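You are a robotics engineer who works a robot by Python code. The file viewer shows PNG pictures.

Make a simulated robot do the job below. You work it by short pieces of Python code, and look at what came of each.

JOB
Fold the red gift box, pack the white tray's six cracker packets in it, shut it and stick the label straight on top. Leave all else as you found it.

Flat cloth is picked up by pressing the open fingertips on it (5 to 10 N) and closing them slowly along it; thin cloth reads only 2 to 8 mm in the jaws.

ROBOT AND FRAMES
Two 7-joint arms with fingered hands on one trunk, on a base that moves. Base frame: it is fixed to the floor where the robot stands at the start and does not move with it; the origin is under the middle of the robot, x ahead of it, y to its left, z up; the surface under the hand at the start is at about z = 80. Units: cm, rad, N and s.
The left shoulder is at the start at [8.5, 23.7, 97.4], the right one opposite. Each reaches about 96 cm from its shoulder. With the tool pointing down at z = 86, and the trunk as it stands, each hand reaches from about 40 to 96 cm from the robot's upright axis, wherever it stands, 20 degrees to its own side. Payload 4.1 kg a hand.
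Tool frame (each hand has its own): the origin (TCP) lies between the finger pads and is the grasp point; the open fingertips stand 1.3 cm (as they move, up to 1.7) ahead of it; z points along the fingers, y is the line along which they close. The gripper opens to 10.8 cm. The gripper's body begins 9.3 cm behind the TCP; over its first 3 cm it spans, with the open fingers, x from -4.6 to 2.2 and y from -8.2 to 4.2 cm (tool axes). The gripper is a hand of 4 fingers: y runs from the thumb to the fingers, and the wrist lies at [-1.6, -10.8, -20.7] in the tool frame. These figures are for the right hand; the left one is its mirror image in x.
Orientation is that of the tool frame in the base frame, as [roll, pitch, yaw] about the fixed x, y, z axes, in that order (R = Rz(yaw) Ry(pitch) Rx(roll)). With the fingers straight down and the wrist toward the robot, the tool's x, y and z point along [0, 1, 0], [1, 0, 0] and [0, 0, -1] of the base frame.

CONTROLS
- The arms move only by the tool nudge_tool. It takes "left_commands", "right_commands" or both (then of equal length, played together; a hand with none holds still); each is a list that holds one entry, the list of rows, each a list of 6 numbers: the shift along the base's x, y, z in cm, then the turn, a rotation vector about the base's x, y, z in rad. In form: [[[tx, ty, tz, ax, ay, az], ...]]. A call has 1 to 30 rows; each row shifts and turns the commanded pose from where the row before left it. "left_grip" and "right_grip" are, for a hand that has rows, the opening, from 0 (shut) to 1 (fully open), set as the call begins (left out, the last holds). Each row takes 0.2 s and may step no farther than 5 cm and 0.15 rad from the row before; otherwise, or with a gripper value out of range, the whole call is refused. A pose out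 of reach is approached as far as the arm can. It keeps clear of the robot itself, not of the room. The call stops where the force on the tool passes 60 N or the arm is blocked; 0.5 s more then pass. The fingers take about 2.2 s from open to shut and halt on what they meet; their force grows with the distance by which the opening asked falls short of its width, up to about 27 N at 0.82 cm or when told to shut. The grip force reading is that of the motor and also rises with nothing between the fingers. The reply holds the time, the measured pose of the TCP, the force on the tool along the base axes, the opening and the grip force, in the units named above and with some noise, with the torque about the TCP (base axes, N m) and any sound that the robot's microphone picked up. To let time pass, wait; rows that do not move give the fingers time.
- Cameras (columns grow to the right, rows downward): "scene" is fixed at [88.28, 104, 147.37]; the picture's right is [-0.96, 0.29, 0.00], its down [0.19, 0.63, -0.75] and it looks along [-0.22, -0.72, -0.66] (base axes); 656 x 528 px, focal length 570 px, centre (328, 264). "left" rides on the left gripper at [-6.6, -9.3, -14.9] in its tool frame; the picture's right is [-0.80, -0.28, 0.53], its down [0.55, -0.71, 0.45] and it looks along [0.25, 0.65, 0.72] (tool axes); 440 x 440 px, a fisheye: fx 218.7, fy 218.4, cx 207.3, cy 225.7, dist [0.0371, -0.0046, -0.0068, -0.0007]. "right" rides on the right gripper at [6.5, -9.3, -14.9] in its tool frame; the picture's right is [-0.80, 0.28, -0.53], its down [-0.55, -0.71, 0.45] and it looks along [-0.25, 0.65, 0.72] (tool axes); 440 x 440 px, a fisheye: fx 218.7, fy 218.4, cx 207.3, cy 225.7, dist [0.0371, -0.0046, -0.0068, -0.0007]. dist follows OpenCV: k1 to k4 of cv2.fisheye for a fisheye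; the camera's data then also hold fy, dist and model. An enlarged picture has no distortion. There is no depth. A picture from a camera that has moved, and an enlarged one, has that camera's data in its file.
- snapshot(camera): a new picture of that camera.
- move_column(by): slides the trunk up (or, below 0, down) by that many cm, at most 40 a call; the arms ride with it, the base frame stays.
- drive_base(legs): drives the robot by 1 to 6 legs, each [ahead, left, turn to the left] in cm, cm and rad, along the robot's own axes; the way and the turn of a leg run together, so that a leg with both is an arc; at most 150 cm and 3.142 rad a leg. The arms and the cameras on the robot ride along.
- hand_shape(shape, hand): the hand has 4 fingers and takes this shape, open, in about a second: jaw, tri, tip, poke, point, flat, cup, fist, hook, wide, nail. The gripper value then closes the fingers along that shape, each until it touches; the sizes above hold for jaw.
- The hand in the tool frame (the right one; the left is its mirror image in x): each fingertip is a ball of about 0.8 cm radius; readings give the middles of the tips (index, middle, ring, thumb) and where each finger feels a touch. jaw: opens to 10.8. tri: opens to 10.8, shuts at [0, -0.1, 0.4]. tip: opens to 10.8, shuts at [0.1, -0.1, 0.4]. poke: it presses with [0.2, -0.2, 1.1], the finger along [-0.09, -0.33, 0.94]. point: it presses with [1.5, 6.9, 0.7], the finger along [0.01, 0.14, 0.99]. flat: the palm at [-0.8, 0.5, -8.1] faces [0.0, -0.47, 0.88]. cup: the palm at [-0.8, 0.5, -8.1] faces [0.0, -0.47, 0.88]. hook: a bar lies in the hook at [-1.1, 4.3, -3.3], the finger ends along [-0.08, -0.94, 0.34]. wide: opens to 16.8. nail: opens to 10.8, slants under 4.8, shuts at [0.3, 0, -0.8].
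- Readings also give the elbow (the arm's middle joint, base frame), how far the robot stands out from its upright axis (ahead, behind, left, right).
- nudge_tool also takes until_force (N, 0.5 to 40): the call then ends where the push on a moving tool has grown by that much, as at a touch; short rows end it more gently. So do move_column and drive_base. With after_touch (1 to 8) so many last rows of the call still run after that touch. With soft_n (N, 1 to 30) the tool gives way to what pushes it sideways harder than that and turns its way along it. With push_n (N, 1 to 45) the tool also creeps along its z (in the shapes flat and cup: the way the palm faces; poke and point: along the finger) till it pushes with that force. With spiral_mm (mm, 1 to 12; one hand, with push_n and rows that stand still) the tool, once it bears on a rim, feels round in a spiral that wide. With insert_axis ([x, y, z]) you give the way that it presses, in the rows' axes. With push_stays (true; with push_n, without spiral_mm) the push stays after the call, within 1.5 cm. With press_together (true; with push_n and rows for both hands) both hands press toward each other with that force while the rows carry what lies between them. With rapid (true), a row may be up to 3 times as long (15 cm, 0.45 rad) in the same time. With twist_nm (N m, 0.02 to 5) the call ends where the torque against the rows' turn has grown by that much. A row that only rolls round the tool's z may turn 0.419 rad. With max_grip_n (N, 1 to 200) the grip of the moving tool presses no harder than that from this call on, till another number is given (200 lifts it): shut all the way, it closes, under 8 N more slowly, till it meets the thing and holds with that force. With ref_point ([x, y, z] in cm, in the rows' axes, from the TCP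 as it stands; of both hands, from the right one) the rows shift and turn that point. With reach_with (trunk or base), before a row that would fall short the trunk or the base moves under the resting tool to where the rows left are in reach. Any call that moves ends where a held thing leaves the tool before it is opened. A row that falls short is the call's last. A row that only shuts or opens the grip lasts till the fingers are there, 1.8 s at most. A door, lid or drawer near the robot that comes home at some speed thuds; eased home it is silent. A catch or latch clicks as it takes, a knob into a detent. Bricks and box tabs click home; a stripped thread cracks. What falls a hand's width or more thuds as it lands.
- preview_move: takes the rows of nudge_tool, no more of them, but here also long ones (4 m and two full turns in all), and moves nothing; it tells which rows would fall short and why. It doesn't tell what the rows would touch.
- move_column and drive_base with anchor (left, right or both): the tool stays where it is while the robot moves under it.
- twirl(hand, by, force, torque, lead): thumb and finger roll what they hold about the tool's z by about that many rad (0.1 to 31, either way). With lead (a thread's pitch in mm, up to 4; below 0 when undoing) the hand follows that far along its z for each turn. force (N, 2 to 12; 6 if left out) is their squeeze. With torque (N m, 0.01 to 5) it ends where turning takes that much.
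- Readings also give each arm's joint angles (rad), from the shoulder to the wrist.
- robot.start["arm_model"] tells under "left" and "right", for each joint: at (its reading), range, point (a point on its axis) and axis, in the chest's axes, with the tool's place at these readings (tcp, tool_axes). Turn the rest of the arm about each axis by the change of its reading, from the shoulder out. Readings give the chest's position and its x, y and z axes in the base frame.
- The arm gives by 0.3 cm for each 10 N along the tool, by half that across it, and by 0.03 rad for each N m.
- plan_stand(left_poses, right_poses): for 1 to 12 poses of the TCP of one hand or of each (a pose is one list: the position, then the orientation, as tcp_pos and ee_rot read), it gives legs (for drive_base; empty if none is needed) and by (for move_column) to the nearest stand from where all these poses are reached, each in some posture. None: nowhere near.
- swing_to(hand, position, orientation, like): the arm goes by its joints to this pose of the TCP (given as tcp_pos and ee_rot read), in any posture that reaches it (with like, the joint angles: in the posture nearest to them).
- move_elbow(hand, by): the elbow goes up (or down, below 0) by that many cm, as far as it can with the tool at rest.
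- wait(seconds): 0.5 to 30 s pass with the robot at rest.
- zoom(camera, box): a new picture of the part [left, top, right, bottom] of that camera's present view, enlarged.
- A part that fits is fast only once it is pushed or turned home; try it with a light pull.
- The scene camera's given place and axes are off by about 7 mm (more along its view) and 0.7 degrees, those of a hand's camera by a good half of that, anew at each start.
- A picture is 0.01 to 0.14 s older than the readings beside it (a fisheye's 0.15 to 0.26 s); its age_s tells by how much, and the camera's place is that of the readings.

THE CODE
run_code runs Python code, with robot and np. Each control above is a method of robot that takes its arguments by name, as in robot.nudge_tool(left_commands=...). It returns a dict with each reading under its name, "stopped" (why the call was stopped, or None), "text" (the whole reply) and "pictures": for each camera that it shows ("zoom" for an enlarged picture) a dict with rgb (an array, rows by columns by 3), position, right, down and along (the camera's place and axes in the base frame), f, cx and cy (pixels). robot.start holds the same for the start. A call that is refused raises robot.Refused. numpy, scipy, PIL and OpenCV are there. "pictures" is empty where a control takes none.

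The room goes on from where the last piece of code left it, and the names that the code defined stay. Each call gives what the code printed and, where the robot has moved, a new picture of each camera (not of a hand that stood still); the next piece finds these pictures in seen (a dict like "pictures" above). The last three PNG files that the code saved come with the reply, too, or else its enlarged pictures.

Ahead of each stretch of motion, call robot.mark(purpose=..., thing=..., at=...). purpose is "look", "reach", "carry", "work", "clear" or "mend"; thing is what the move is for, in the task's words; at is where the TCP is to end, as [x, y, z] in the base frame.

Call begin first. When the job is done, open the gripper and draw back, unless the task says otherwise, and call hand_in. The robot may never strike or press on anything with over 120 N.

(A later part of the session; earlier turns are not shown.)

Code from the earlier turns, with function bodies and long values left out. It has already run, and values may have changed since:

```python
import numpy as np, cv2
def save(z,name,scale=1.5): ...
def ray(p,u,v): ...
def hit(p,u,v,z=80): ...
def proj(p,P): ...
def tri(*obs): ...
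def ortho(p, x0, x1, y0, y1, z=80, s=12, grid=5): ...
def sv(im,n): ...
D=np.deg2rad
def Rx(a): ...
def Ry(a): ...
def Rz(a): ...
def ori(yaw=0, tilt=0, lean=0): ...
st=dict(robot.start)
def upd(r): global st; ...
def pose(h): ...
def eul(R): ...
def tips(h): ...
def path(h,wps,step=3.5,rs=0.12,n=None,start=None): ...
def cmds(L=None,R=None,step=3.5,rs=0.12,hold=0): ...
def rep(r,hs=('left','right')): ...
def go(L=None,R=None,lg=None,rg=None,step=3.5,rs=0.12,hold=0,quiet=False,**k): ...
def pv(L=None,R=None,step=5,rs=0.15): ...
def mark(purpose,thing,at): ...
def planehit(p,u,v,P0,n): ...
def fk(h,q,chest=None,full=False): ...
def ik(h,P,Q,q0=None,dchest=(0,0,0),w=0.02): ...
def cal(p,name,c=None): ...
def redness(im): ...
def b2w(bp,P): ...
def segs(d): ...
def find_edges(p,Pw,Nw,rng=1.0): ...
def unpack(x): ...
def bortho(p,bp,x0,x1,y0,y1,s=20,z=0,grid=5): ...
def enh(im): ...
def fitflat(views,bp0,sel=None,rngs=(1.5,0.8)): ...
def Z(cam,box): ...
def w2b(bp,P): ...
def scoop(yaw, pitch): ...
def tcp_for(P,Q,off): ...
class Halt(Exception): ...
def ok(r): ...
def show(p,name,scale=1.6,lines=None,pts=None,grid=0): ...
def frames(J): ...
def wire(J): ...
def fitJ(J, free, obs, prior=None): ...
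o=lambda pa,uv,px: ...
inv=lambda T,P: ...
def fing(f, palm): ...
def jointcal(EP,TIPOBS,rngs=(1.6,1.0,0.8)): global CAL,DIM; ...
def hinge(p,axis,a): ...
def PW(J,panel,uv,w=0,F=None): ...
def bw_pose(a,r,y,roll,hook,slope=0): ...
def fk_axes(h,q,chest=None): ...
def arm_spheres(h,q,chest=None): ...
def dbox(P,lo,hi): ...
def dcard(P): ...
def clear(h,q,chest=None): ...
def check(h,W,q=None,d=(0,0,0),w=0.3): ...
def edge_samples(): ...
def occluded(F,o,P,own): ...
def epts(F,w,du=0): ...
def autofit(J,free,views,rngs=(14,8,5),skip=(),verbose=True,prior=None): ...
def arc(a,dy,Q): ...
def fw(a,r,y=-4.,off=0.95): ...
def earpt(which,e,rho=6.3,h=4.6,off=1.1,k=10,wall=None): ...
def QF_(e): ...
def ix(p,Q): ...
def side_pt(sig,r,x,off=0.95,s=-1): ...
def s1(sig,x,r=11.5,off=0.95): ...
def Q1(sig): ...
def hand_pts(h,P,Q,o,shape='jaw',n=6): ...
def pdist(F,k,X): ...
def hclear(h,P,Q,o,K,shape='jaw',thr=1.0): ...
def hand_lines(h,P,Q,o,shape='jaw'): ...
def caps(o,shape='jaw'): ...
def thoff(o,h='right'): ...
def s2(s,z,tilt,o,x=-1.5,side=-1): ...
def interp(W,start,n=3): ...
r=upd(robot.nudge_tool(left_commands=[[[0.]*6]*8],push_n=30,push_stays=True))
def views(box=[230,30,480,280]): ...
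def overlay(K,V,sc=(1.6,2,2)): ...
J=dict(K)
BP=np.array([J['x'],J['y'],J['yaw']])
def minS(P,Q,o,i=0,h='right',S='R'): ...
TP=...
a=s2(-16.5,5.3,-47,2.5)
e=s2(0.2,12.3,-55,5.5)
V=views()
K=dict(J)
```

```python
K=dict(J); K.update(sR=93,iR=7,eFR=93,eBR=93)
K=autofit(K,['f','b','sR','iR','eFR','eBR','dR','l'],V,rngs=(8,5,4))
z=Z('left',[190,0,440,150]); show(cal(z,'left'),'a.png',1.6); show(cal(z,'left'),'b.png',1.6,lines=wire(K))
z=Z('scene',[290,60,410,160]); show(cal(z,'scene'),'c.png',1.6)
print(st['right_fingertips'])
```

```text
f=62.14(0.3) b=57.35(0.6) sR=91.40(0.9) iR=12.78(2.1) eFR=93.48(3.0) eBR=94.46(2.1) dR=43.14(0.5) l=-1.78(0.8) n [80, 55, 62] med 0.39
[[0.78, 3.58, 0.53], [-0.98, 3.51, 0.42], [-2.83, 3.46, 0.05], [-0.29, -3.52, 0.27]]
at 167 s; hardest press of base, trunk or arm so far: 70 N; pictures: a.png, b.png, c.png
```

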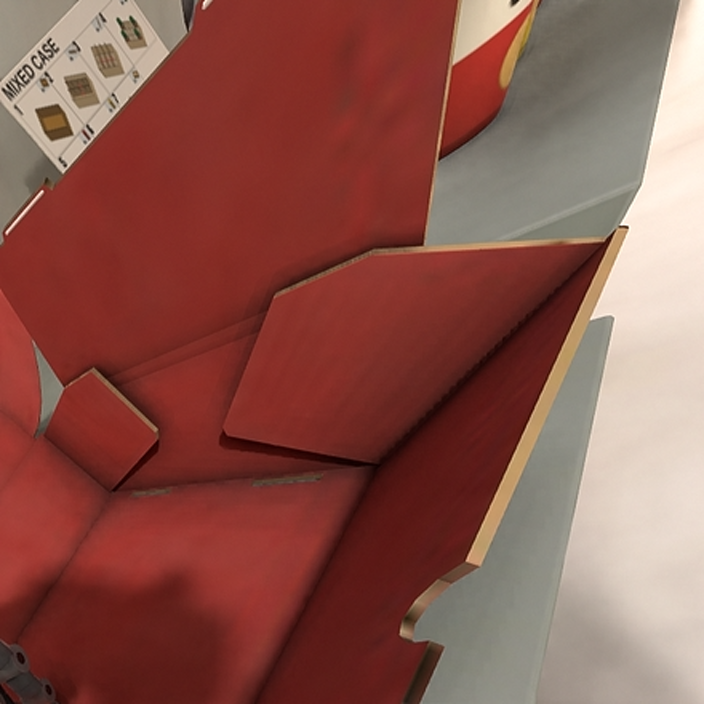

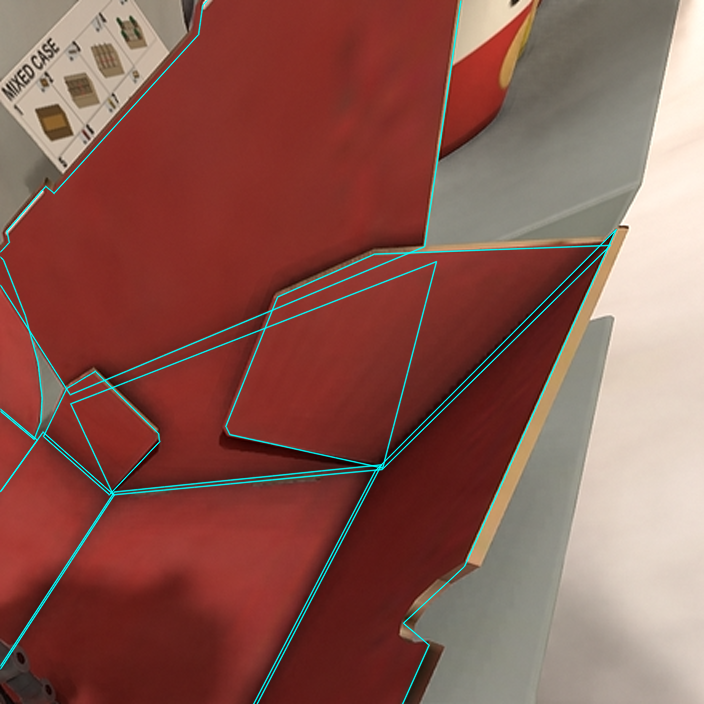

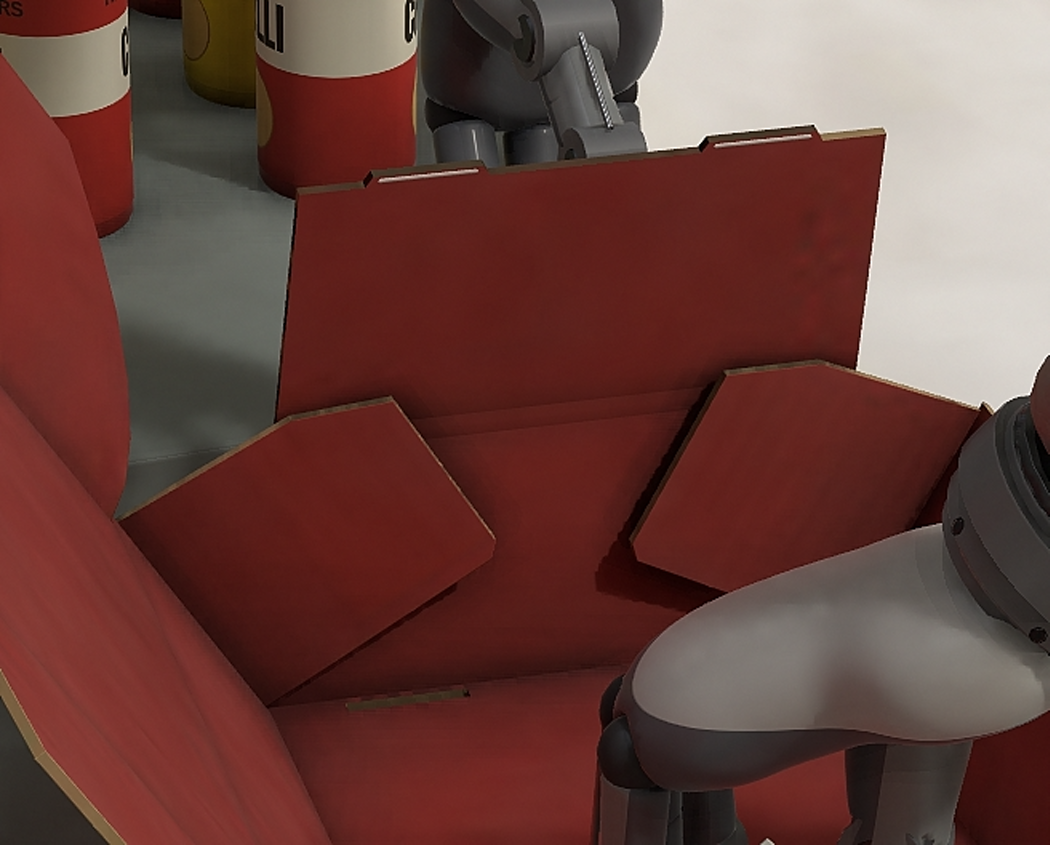

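```python
J.update(K)
def thumb_at(psi,d):
    a=D(psi); return (0.6*np.sin(a/2)+d*np.sin(a)-1.08*np.cos(a), 7.9+0.6*np.cos(a/2)+d*np.cos(a)+1.08*np.sin(a))
def roll(psi,d,o,x=-1.5,side=-1,fs=-1.2):
    s,z=thumb_at(psi,d); L=o+1.7; tilt=-np.degrees(np.arccos(min(1,(s-fs)/L)))
    return s,z,tilt,o,x,side
for psi,d in ((35,4.8),(55,5),(70,5),(90,5),(110,5),(135,5)): 
    a=roll(psi,d,5.5); print(psi,np.round(a[:3],1),'finger z',a[1]+7.2*np.sin(D(a[2])))
e=s2(*roll(62,5,5.5))
mark('work','red gift box, roll the right inner wall over',e[0])
ok(go(R=[s2(*thumb_at(35,4.8),-53,5.5),s2(*roll(50,5,5.5)),e],step=0.7,rs=0.06,hold=2))
V=views(); K=dict(J); K.update(sR=98,iR=45,eFR=110,eBR=110)
z=Z('left',[190,0,440,150]); show(cal(z,'left'),'b.png',1.6)
z=Z('scene',[270,50,430,180]); show(cal(z,'scene'),'a.png',1.6)
```

```text
35 [  2.   13.  -63.2] finger z 6.598312524481117
55 [  3.8  12.2 -46.5] finger z 6.959415954200882
70 [  4.7  11.1 -35.3] finger z 6.951702822438132
90 [  5.4   9.4 -23.1] finger z 6.583071847686908
110 [  5.6   7.5 -20.1] finger z 5.06871647253805
135 [  4.9   5.4 -32.8] finger z 1.459714739831023
t 169.9 stopped: None
  right p [46.08, -9.67, 90.04] rot [-2.417, -0.002, -0.056] F [-0.8, -2.3, 2.2] T [0.11, -0.02, 0.02] open 5.56 ff 0.0
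  | left_mean force: [-0.69, -0.04, 30.03]
  | left_still pressing with: 30
  | right_mean force: [-0.36, -1.77, 2.14]
  | right_touch: [-, -, -, [0.06, -4.25, 1.22]]
  | right joints allow a turn about the tool's z of: [3.491, -4.363]
  | hardest press of base, trunk or arm so far: 70 N
  | stops so far: 1
at 170 s; hardest press of base, trunk or arm so far: 70 N; pictures: scene, right, b.png, a.png
```

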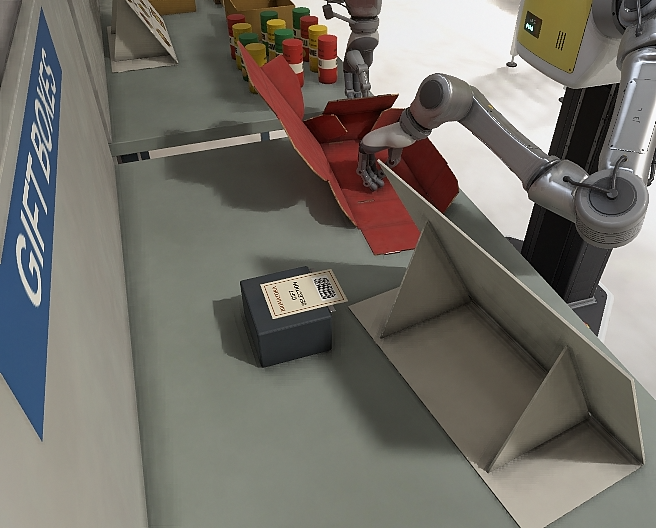

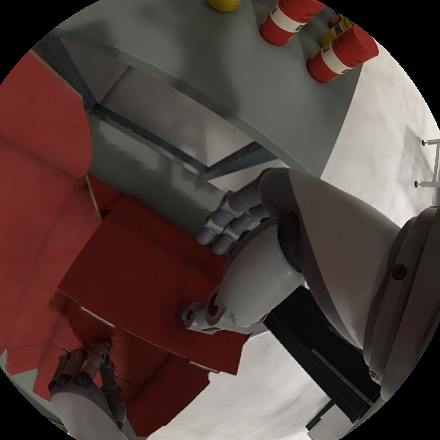

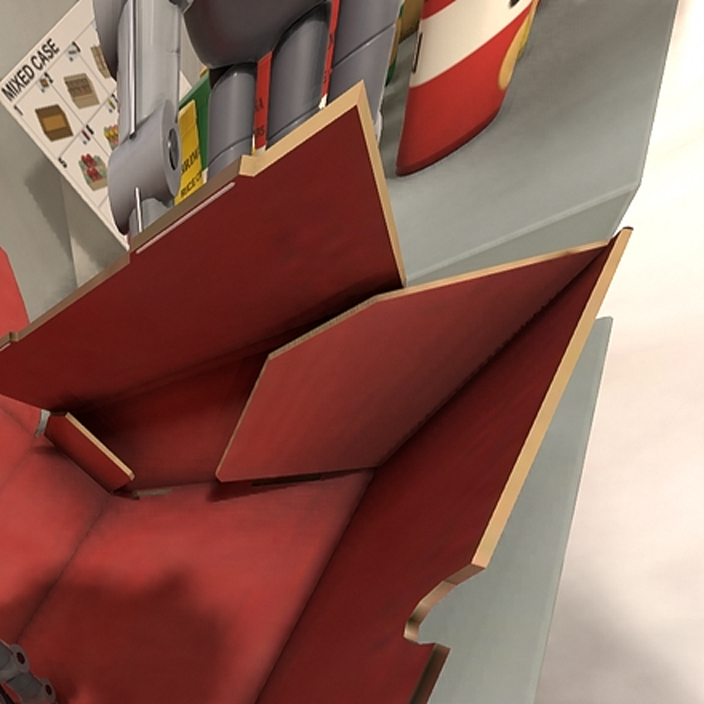

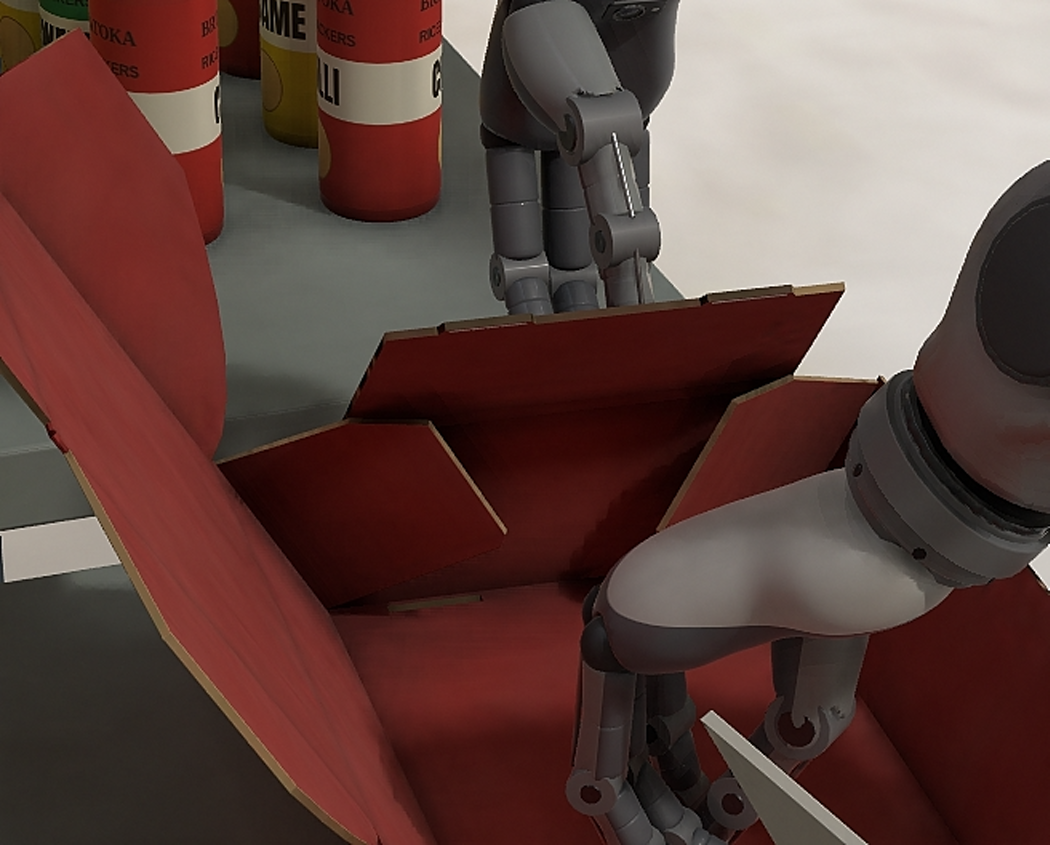

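```python
K=dict(J); K.update(sR=98,iR=45,eFR=110,eBR=110,b=62)
V=views([250,30,450,230]); V.append(('left',Z('left',[190,0,440,150])))
K=autofit(K,['f','b','sR','iR','eFR','eBR','dR','l'],V,rngs=(14,8,5,4))
overlay(K,[V[0],V[3],V[2]],(1.6,1.6,2))
```

```text
f=61.58(0.1) b=58.54(0.4) sR=101.80(0.4) iR=31.88(0.8) eFR=118.87(0.8) eBR=116.38(1.4) dR=42.31(0.4) l=-1.66(0.6) n [66, 52, 78, 17] med 0.41
at 170 s; hardest press of base, trunk or arm so far: 70 N; pictures: a.png, b.png, c.png
```

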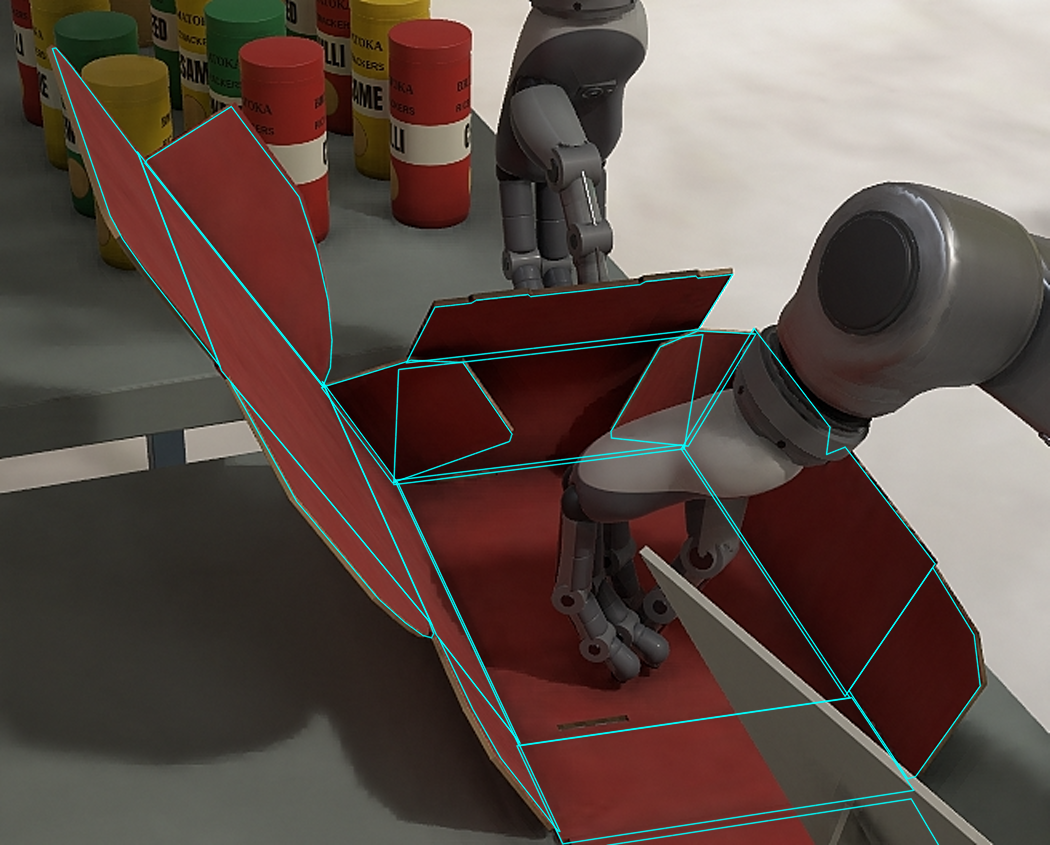

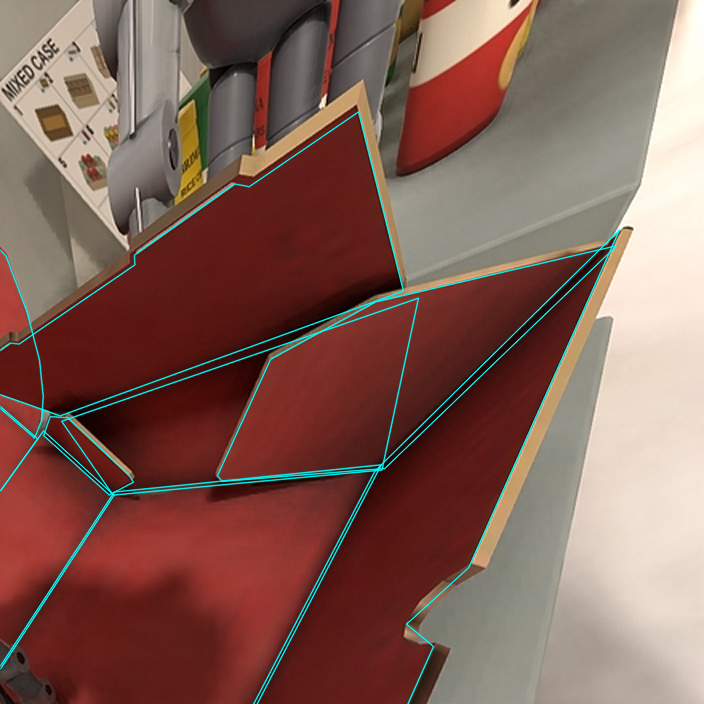

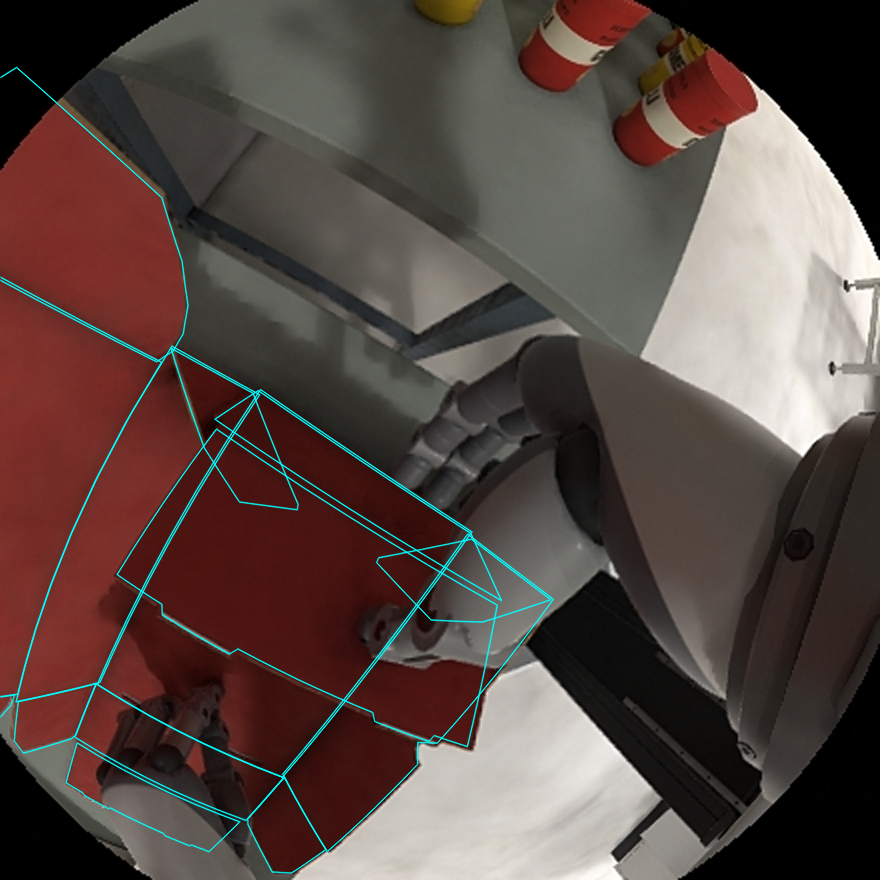

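```python
J.update(K)
e=s2(3.7,10.5,-42,5.5,x=4)
mark('work','red gift box, roll the right inner wall over',e[0])
ok(go(R=[s2(5.2,11.0,-42,5.5,x=3.8),s2(5.3,10.4,-42,5.5,x=4),e],step=0.8,rs=0.06,hold=2))
def look(guess,free,rngs=(14,8,5,4),lz=[190,0,440,150],sz=[250,30,450,230]):
    global V,K
    V=views(sz); V.append(('left',Z('left',lz)))
    K=dict(J); K.update(guess); K=autofit(K,free,V,rngs=rngs)
    overlay(K,[V[0],V[3],V[2]],(1.6,1.6,2))
look(dict(sR=93,iR=66,eFR=122,eBR=122),['f','b','sR','iR','eFR','eBR','dR','l'])
```

```text
t 172.9 stopped: None
  right p [51.59, -10.71, 88.71] rot [-2.412, 0.001, -0.052] F [0.0, -0.3, 3.0] T [0.11, -0.01, 0.0] open 5.38 ff 0.0
  | left_mean force: [-0.92, 0.09, 30.11]
  | left_still pressing with: 30
  | right_mean force: [0.01, -0.95, 3.3]
  | right_touch: [-, -, -, [0.01, -4.03, 1.34]]
  | right joints allow a turn about the tool's z of: [3.665, -4.363]
  | hardest press of base, trunk or arm so far: 70 N
  | stops so far: 1
f=60.41(0.1) b=59.12(0.4) sR=103.57(0.7) iR=37.32(1.3) eFR=120.05(0.6) eBR=120.10(1.5) dR=41.81(0.5) l=-3.00(0.6) n [61, 53, 64, 17] med 0.42
at 173 s; hardest press of base, trunk or arm so far: 70 N; pictures: scene, right, a.png, b.png, c.png
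```

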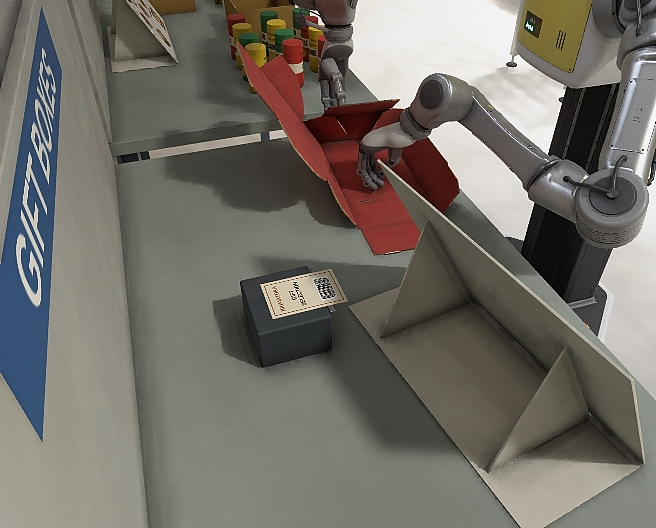

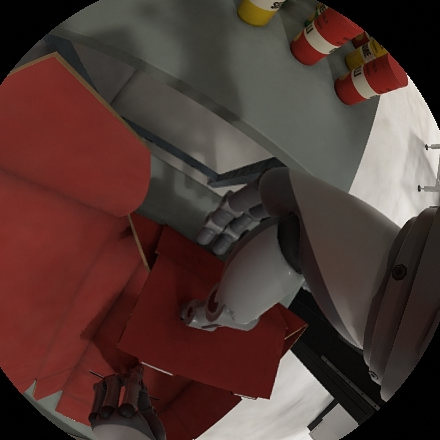

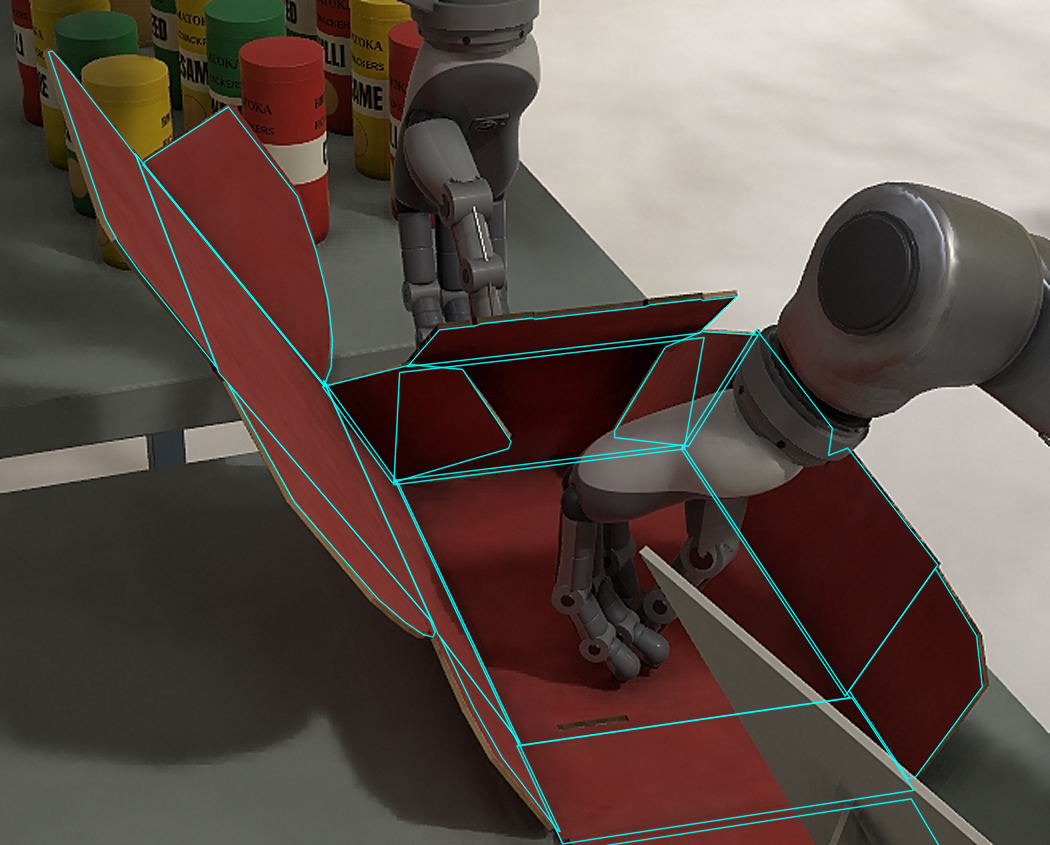

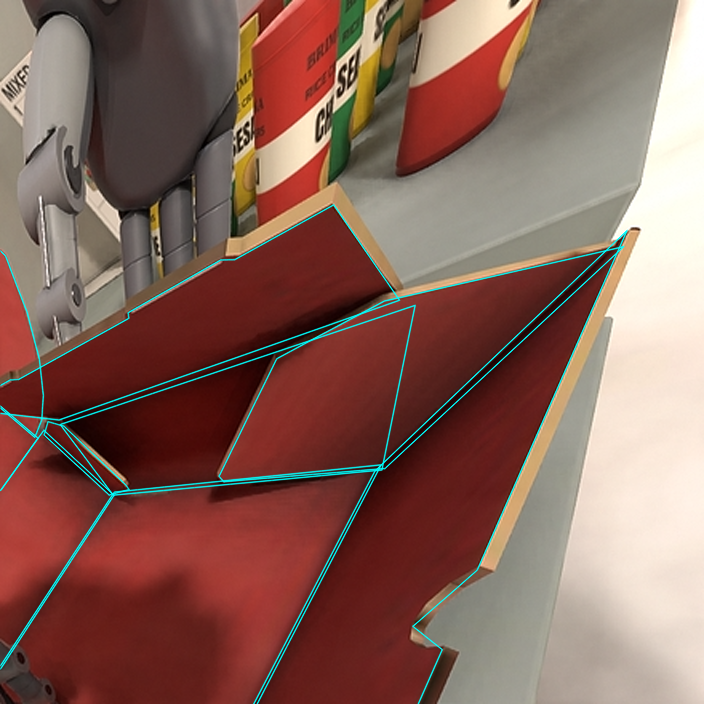

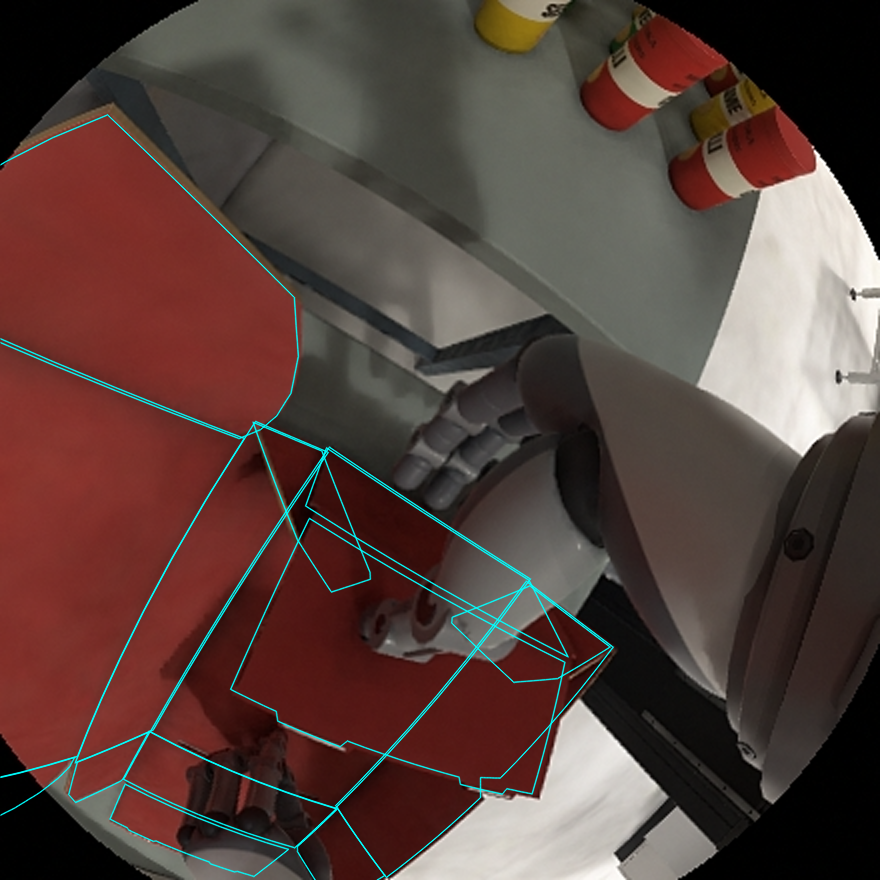

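```python
J.update(K)
e=s2(*thumb_at(76,3.4),-42,5.5,x=4)
mark('mend','red gift box, right side wall back to upright',e[0])
W=[s2(s,z,-42,5.5,x=4) for s,z in [(0.8,11.3),(-1.0,12.3),(-0.6,14.5),thumb_at(18,6.3),thumb_at(32,5.9),thumb_at(50,5.0),thumb_at(65,4.1)]]+[e]
ok(go(R=W,step=0.95,hold=2))
look(dict(sR=91,iR=72,eFR=118,eBR=118),['f','b','sR','iR','eFR','eBR','dR','l'])
```

```text
t 177.0 stopped: None
  right p [51.49, -10.71, 88.43] rot [-2.405, 0.0, -0.052] F [-0.5, -0.8, 4.7] T [0.17, -0.05, 0.01] open 5.47 ff 0.0
  | left_mean force: [-0.76, 0.14, 30.22]
  | left_still pressing with: 30
  | right_mean force: [0.04, -0.91, 3.9]
  | right_touch: [-, -, -, [-0.01, -4.02, 1.11]]
  | right joints allow a turn about the tool's z of: [3.665, -4.363]
  | hardest press of base, trunk or arm so far: 70 N
  | stops so far: 1
f=61.92(0.1) b=60.89(0.4) sR=85.96(0.6) iR=69.13(1.0) eFR=118.36(0.9) eBR=119.47(1.4) dR=41.60(0.5) l=-2.44(0.6) n [53, 49, 48, 12] med 0.35
at 177 s; hardest press of base, trunk or arm so far: 70 N; pictures: scene, a.png, b.png, c.png
```

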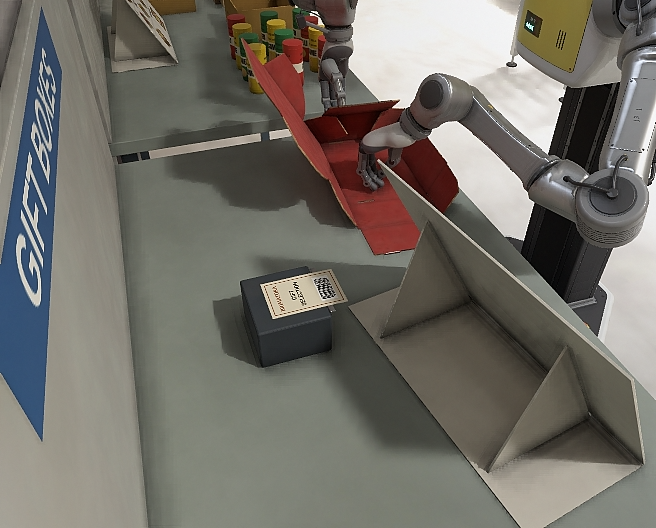

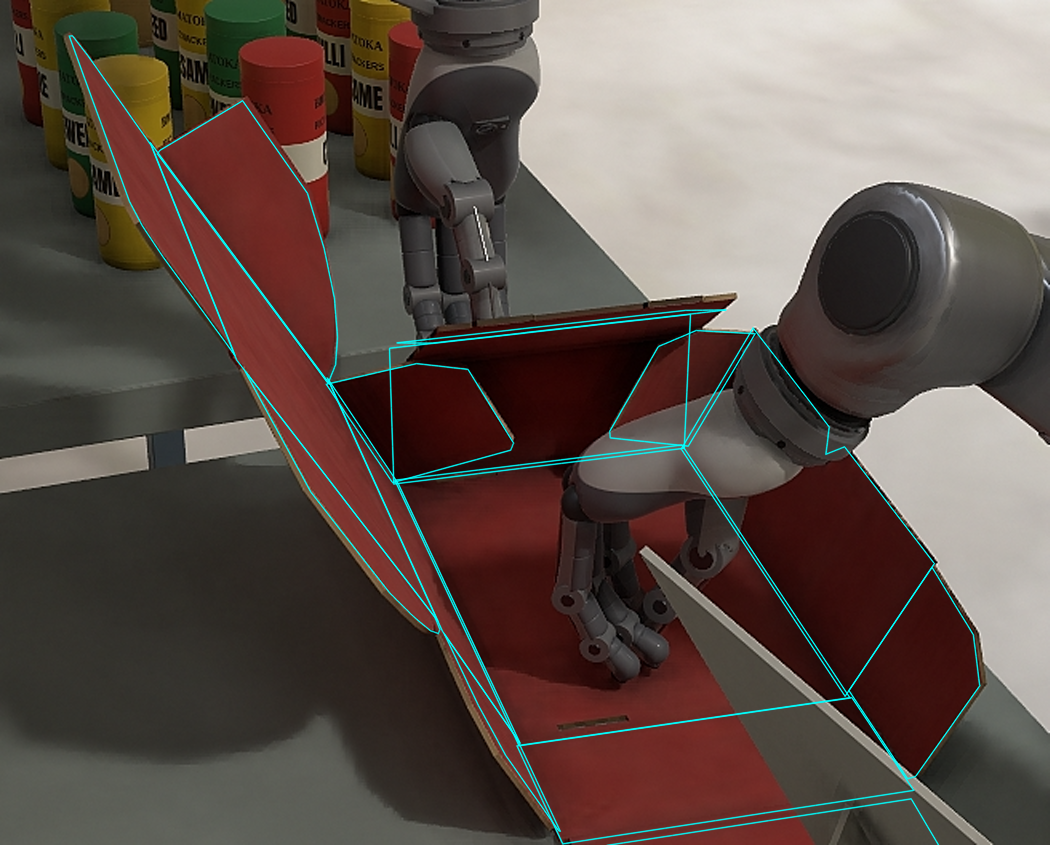

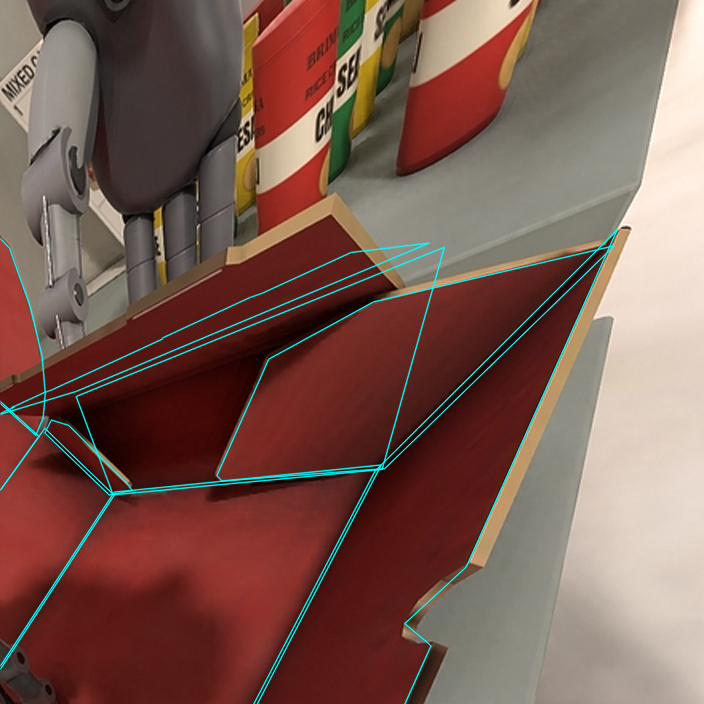

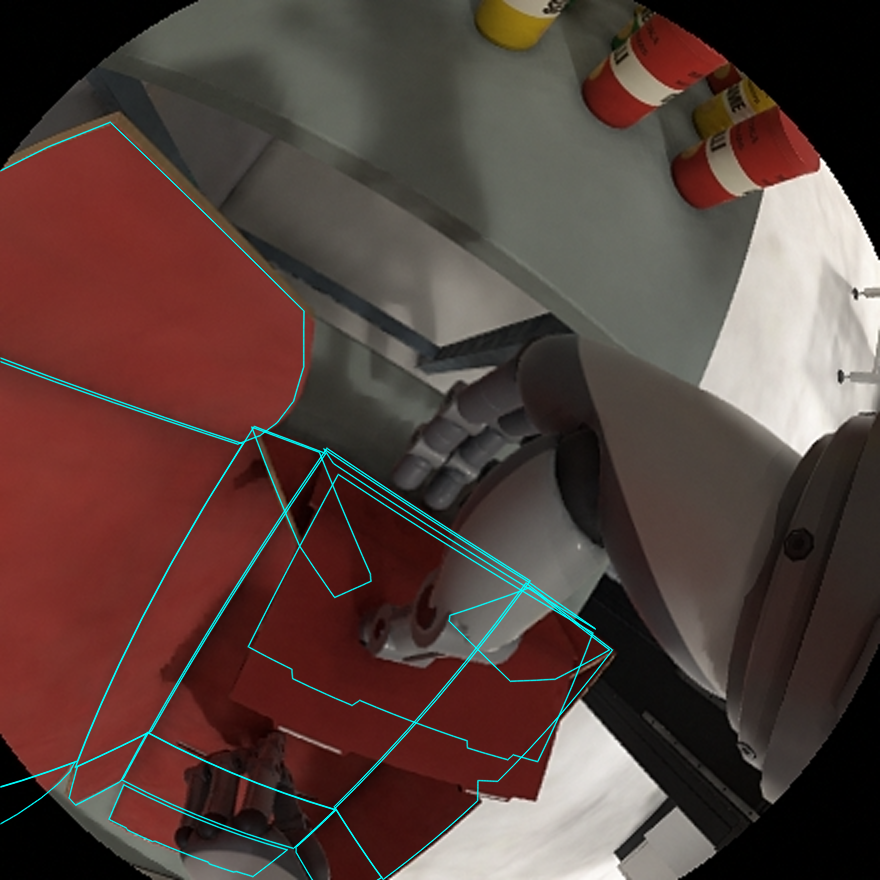

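```python
K=dict(J); K.update(sR=103,iR=39); K=autofit(K,['f','b','sR','iR','eFR','eBR','dR','l'],V,rngs=(8,5,4)); J.update(K)
FT=lambda o:np.array([[0.9,0.8+o/2,0.5],[-1,0.8+o/2,0.45],[-2.8,0.8+o/2,0.05]])
def corner(s,z,b,yaw,tilt,lean,o,gap=0.0):
    Q=Rz(BP[2])@ori(yaw,tilt,lean); P=tcp_for(b2w(BP,[0,-(13.17-s),z-0.05])[0],Q,thoff(o))
    T=w2b(BP,P+FT(o)@Q.T); n=np.array([np.sin(D(b)),0,-np.cos(D(b))])
    d=(T-[8.4,0,0])@n; i=d.argmin(); dx=(1.08+gap-d[i])/n[0]
    P=P+Rz(BP[2])@[dx,0,0]; T=T+[dx,0,0]; T[:,1]+=13.17
    return P,Q,dx,T,i
def stateK(b,s,i,f=90):
    K=dict(J); K.update(b=b,f=f,sR=s,iR=i,eFR=90,eBR=90,l=0); return K
def score(P,Q,o,K):
    X,r,nm=hand_pts('right',P,Q,o,n=5); F=frames(K); out={}
    tipm=np.array([n in('ix3','mi3','ri3') for n in nm]); thm=nm=='th2'
    for k in ('b','l','dR','sR','iR','eBR'):
        d=pdist(F,k,X)-r
        if k in('b','l','eBR'): d=d+0.8*tipm
        if k in('iR',): d=d+0.8*thm
        out[k]=d.min()
    return out
o=9.5
for nm,(s,z,b,sR,iR) in dict(P1=(-2.2,12.8,60,80,15),P2=(-0.8,12.8,90,86,15),P3=(*thumb_at(50,4.5),90,90,50),P4=(*thumb_at(90,4),90,90,90),P5=(*thumb_at(108,4),90,90,108)).items():
    K=stateK(b,sR,iR); res=[]
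    for yaw in range(-40,31,10):
        for tilt in range(-40,1,10):
            for lean in (45,55,65,75):
                P,Q,dx,T,i=corner(s,z,b,yaw,tilt,lean,o)
                if T[i,1]<1.2 or T[i,2]>9.3 or T[i,2]<4: continue
                sc=score(P,Q,o,K); res.append((min(min(sc.values()),0.8),yaw,tilt,lean,round(dx,1),T[i].round(1),i,min(sc,key=sc.get)))
    res.sort(key=lambda a:-a[0]); print(nm,len(res))
    for a in res[:7]: print('  %.1f'%a[0],a[1:])
```

```text
f=61.92(0.1) b=60.86(0.4) sR=102.33(0.7) iR=40.48(1.4) eFR=118.36(0.9) eBR=119.71(1.4) dR=41.61(0.5) l=-2.39(0.6) n [63, 54, 56, 15] med 0.36
P1 15
  0.8 (30, -40, 75, np.float64(5.5), array([13.5,  2.9,  6.7]), np.int64(0), 'l')
  0.8 (30, -30, 65, np.float64(5.8), array([14.5,  3.5,  8.4]), np.int64(0), 'l')
  0.8 (30, -30, 75, np.float64(5.7), array([14.5,  3.3,  8.4]), np.int64(0), 'l')
  0.7 (30, -40, 65, np.float64(5.6), array([13.5,  3.1,  6.6]), np.int64(0), 'dR')
  0.6 (20, -30, 45, np.float64(5.1), array([14.3,  2.3,  8.1]), np.int64(0), 'dR')
  0.5 (30, -30, 55, np.float64(5.9), array([14.4,  3.7,  8.2]), np.int64(0), 'dR')
  0.5 (20, -40, 45, np.float64(5.0), array([13.3,  2. ,  6.4]), np.int64(0), 'dR')
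P2 15
  0.6 (20, -20, 75, np.float64(-0.1), array([9.5, 1.6, 7.1]), np.int64(2), 'dR')
  0.1 (20, -20, 65, np.float64(-0.2), array([9.5, 1.3, 7.3]), np.int64(2), 'dR')
  -0.1 (20, -30, 75, np.float64(1.0), array([9.5, 1.2, 5.4]), np.int64(2), 'dR')
  -0.3 (30, -20, 75, np.float64(0.5), array([9.5, 3.2, 7.1]), np.int64(2), 'dR')
  -0.5 (20, -20, 55, np.float64(-0.4), array([9.5, 2.5, 8.7]), np.int64(1), 'dR')
  -0.7 (30, -40, 65, np.float64(2.4), array([9.5, 1.7, 4.2]), np.int64(2), 'dR')
  -0.8 (30, -20, 65, np.float64(0.4), array([9.5, 4.2, 8.6]), np.int64(1), 'dR')
P3 35
  0.8 (0, -20, 75, np.float64(-0.3), array([9.5, 2. , 6.4]), np.int64(2), 'b')
  0.7 (10, -10, 75, np.float64(-1.2), array([9.5, 3.9, 8.2]), np.int64(2), 'dR')
  0.5 (0, -10, 75, np.float64(-1.2), array([9.5, 2. , 8.2]), np.int64(2), 'dR')
  0.4 (0, -10, 65, np.float64(-1.2), array([9.5, 1.7, 8.4]), np.int64(2), 'dR')
  0.3 (0, -10, 55, np.float64(-1.2), array([9.5, 1.4, 8.7]), np.int64(2), 'dR')
  0.3 (10, -10, 65, np.float64(-1.3), array([9.5, 3.5, 8.4]), np.int64(2), 'dR')
  0.2 (0, -20, 65, np.float64(-0.4), array([9.5, 1.7, 6.6]), np.int64(2), 'dR')
P4 30
  0.8 (10, -10, 75, np.float64(-1.2), array([9.5, 5.3, 5.5]), np.int64(2), 'sR')
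  0.7 (0, -10, 75, np.float64(-1.2), array([9.5, 3.4, 5.5]), np.int64(2), 'b')
  0.4 (-10, -10, 75, np.float64(-0.8), array([9.5, 1.6, 5.5]), np.int64(2), 'sR')
  0.4 (-10, -10, 65, np.float64(-0.8), array([9.5, 1.3, 5.7]), np.int64(2), 'sR')
  0.3 (-10, 0, 75, np.float64(-1.3), array([9.5, 1.5, 7.4]), np.int64(2), 'sR')
  0.3 (0, -10, 65, np.float64(-1.2), array([9.5, 3.1, 5.7]), np.int64(2), 'dR')
  -0.3 (10, -10, 65, np.float64(-1.3), array([9.5, 5. , 5.7]), np.int64(2), 'dR')
P5 31
  0.6 (10, -10, 75, np.float64(-1.2), array([9.5, 5.5, 4.1]), np.int64(2), 'iR')
  0.6 (0, -10, 75, np.float64(-1.2), array([9.5, 3.6, 4.1]), np.int64(2), 'iR')
  0.4 (-10, -10, 65, np.float64(-0.8), array([9.5, 1.5, 4.3]), np.int64(2), 'sR')
  0.4 (-10, -10, 75, np.float64(-0.8), array([9.5, 1.8, 4.1]), np.int64(2), 'sR')
  0.3 (-10, 0, 75, np.float64(-1.3), array([9.5, 1.7, 6. ]), np.int64(2), 'sR')
  0.3 (0, -10, 65, np.float64(-1.2), array([9.5, 3.3, 4.3]), np.int64(2), 'dR')
  0.2 (-10, 0, 65, np.float64(-1.3), array([9.5, 1.4, 6.2]), np.int64(2), 'dR')
at 177 s; hardest press of base, trunk or arm so far: 70 N; pictures: none, as the robot has not moved
```

```python
def fpinch(f,y,tilt,h=4.6,lean=0,up=0):
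    Q=Rz(BP[2])@ori(0,tilt,lean); hh=h+up
    P=b2w(BP,[-8.4-hh*np.cos(D(f))-0.14*np.sin(D(f)),y,hh*np.sin(D(f))-0.14*np.cos(D(f))-0.05])[0]
    return tcp_for(P,Q,np.array([0,0,0.4])),Q
pl_,Rl=pose('left')
for y,lean in ((5,0),(7,0),(5,-20),(7,-20)):
    print(y,lean); W=[pl_+[0,0,11],fpinch(62,y,18,lean=lean,up=6),fpinch(62,y,18,lean=lean),fpinch(90,y,6,lean=lean)]
    r=robot.preview_move(**cmds(L=W,step=5,rs=0.15)); print(r['text'][:600])
check('left',[fpinch(62,5,18,up=6),fpinch(62,5,18),fpinch(90,5,6)])
o=9.5
PS=[corner(0.3,12.8,61,12,-28,65,o,0.8),corner(0.8,12.8,90,10,-20,72,o),corner(*thumb_at(50,4.5),90,2,-17,72,o),corner(*thumb_at(90,4),90,-3,-10,72,o),corner(*thumb_at(105,4),90,-5,-7,68,o)]
for p,kk in zip(PS,[(61,88,20),(90,90,22),(90,90,50),(90,90,90),(90,90,105)]): print(round(p[2],1),p[3][p[4]].round(1),p[4],{k:round(float(v),1) for k,v in score(p[0],p[1],o,stateK(*kk)).items()})
WW=interp([p[:2] for p in PS[:1]],pose('right'),4)+[p[:2] for p in PS[1:]]
check('right',WW)
```

```text
5 0
left hand would fall short: row 5, 6 (row 5: the arm would meet the robot's body; short by 2.6 cm and 0.105 rad; another posture of the arm reaches the last pose; with reach_with the robot looks for a place from which the rows are in reach)
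left fingertips at the last pose, as now bent (base frame): [[40.0, 6.9, 83.3], [38.7, 9.1, 83.8], [39.8, 10.7, 83.8], [39.7, 7.7, 83.9]]
7 0
left hand would fall short: row 5, 6 (row 5: the arm would meet the robot's body; short by 2.9 cm and 0.122 rad; another posture of the arm reaches the last pose; with reach_with the robot looks for a place from which the rows are in reach)
left fingertips at the last pose, as now bent (base frame): [[40.1, 8.8, 83.3], [38.9, 11.1, 83.8], [39.9, 12.7, 83.8], [39.8, 9.7, 83.9]]
5 -20
left hand would fall short: row 5, 6, 7 (row 5: the arm would meet the robot's body; short by 1.8 cm and 0.087 rad; another posture of the arm reaches the last pose; with reach_with the robot looks for a place from which the rows are in reach)
left fingertips at the last pose, as now bent (base frame): [[39.9, 6.9, 83.7], [38.8, 9.2, 83.4], [39.9, 10.6, 82.8], [39.7, 7.9, 83.9]]
7 -20
left hand would fall short: row 5, 6, 7 (row 5: joint 4, 6 at its end (1 is at the shoulder); short by 2.1 cm and 0.087 rad; another posture of the arm reaches the last pose; with reach_with the robot looks for a place from which the rows are in reach)
left fingertips at the last pose, as now bent (base frame): [[40.1, 8.9, 83.7], [38.9, 11.2, 83.4], [40.1, 12.6, 82.8], [39.8, 9.8, 83.9]]
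[34.57  7.88 89.92] err 2.8 [-0.19 -0.35 -0.82  2.46 -0.88 -1.56  0.09] elb [-2.  7. 80.] wr [ 19.   7. 106.] {'tubes': 44.8, 'table': 15.5, 'card': 35.0}
[37.39  7.73 84.63] err 0.0 [-0.25 -0.25 -0.69  2.46 -0.63 -1.41  0.13] elb [-4. 11. 79.] wr [ 21.  10. 101.] {'tubes': 46.7, 'table': 10.9, 'card': 31.0}
[39.61  7.61 85.25] err 0.0 [ 0.01 -0.35 -0.52  2.38 -0.57 -1.76  0.04] elb [ 5.  8. 80.] wr [ 27.  10. 105.] {'tubes': 45.3, 'table': 11.6, 'card': 29.9}
5.3 [15.4  3.1  8.7] 0 {'b': 2.1, 'l': 1.6, 'dR': 1.4, 'sR': 4.1, 'iR': 0.8, 'eBR': 2.4}
-0.4 [9.5 1.4 7.1] 2 {'b': 0.9, 'l': 1.1, 'dR': 0.5, 'sR': 0.7, 'iR': 0.9, 'eBR': 1.3}
-0.6 [9.5 2.3 7. ] 2 {'b': 0.8, 'l': 0.9, 'dR': 0.8, 'sR': 0.9, 'iR': 1.1, 'eBR': 1.1}
-1.1 [9.5 2.8 5.5] 2 {'b': 0.6, 'l': 1.0, 'dR': 1.0, 'sR': 0.7, 'iR': 1.1, 'eBR': 0.9}
-1.2 [9.5 2.4 5. ] 2 {'b': 0.6, 'l': 0.9, 'dR': 0.7, 'sR': 0.6, 'iR': 1.0, 'eBR': 0.8}
[ 53.06 -10.62  89.1 ] err 0.0 [ 1.75  0.99 -2.03  1.76 -1.27  0.66 -0.86] elb [ 35. -45. 128.] wr [ 49. -20. 110.] {'tubes': 21.4, 'table': 11.0, 'card': 54.3}
[ 54.62 -10.52  89.76] err 0.0 [ 1.59  1.08 -1.9   1.74 -1.26  0.5  -1.27] elb [ 33. -49. 124.] wr [ 49. -24. 108.] {'tubes': 16.3, 'table': 10.3, 'card': 55.9}
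[ 56.19 -10.43  90.43] err 0.0 [ 1.29  1.11 -1.59  1.66 -1.08  0.47 -1.89] elb [ 31. -52. 116.] wr [ 51. -28. 105.] {'tubes': 9.7, 'table': 9.9, 'card': 56.2}
[ 57.75 -10.33  91.1 ] err 0.0 [ 1.    1.03 -1.25  1.51 -0.86  0.6  -2.53] elb [ 30. -52. 108.] wr [ 55. -30. 103.] {'tubes': 3.9, 'table': 9.9, 'card': 56.1}
[52.39 -9.78 91.83] err 0.0 [ 0.8   1.11 -1.15  1.77 -0.91  0.32 -2.56] elb [ 25. -56. 105.] wr [ 46. -31. 100.] {'tubes': 0.8, 'table': 8.1, 'card': 55.5}
[52.29 -8.34 91.48] err 0.0 [ 0.97  1.16 -1.45  1.89 -0.9  -0.04 -2.47] elb [ 26. -55. 109.] wr [ 43. -28.  99.] {'tubes': 2.6, 'table': 7.7, 'card': 54.2}
[51.94 -7.39 89.41] err 0.0 [ 0.98  1.12 -1.57  1.94 -0.89 -0.32 -2.58] elb [ 27. -55. 109.] wr [ 40. -26.  96.] {'tubes': 1.8, 'table': 4.3, 'card': 53.1}
[51.81 -7.33 88.59] err 0.0 [ 1.07  1.11 -1.71  1.98 -0.79 -0.44 -2.71] elb [ 29. -54. 110.] wr [ 39. -26.  96.] {'tubes': 2.9, 'table': 4.2, 'card': 52.9}
at 177 s; hardest press of base, trunk or arm so far: 70 N; pictures: scene
```

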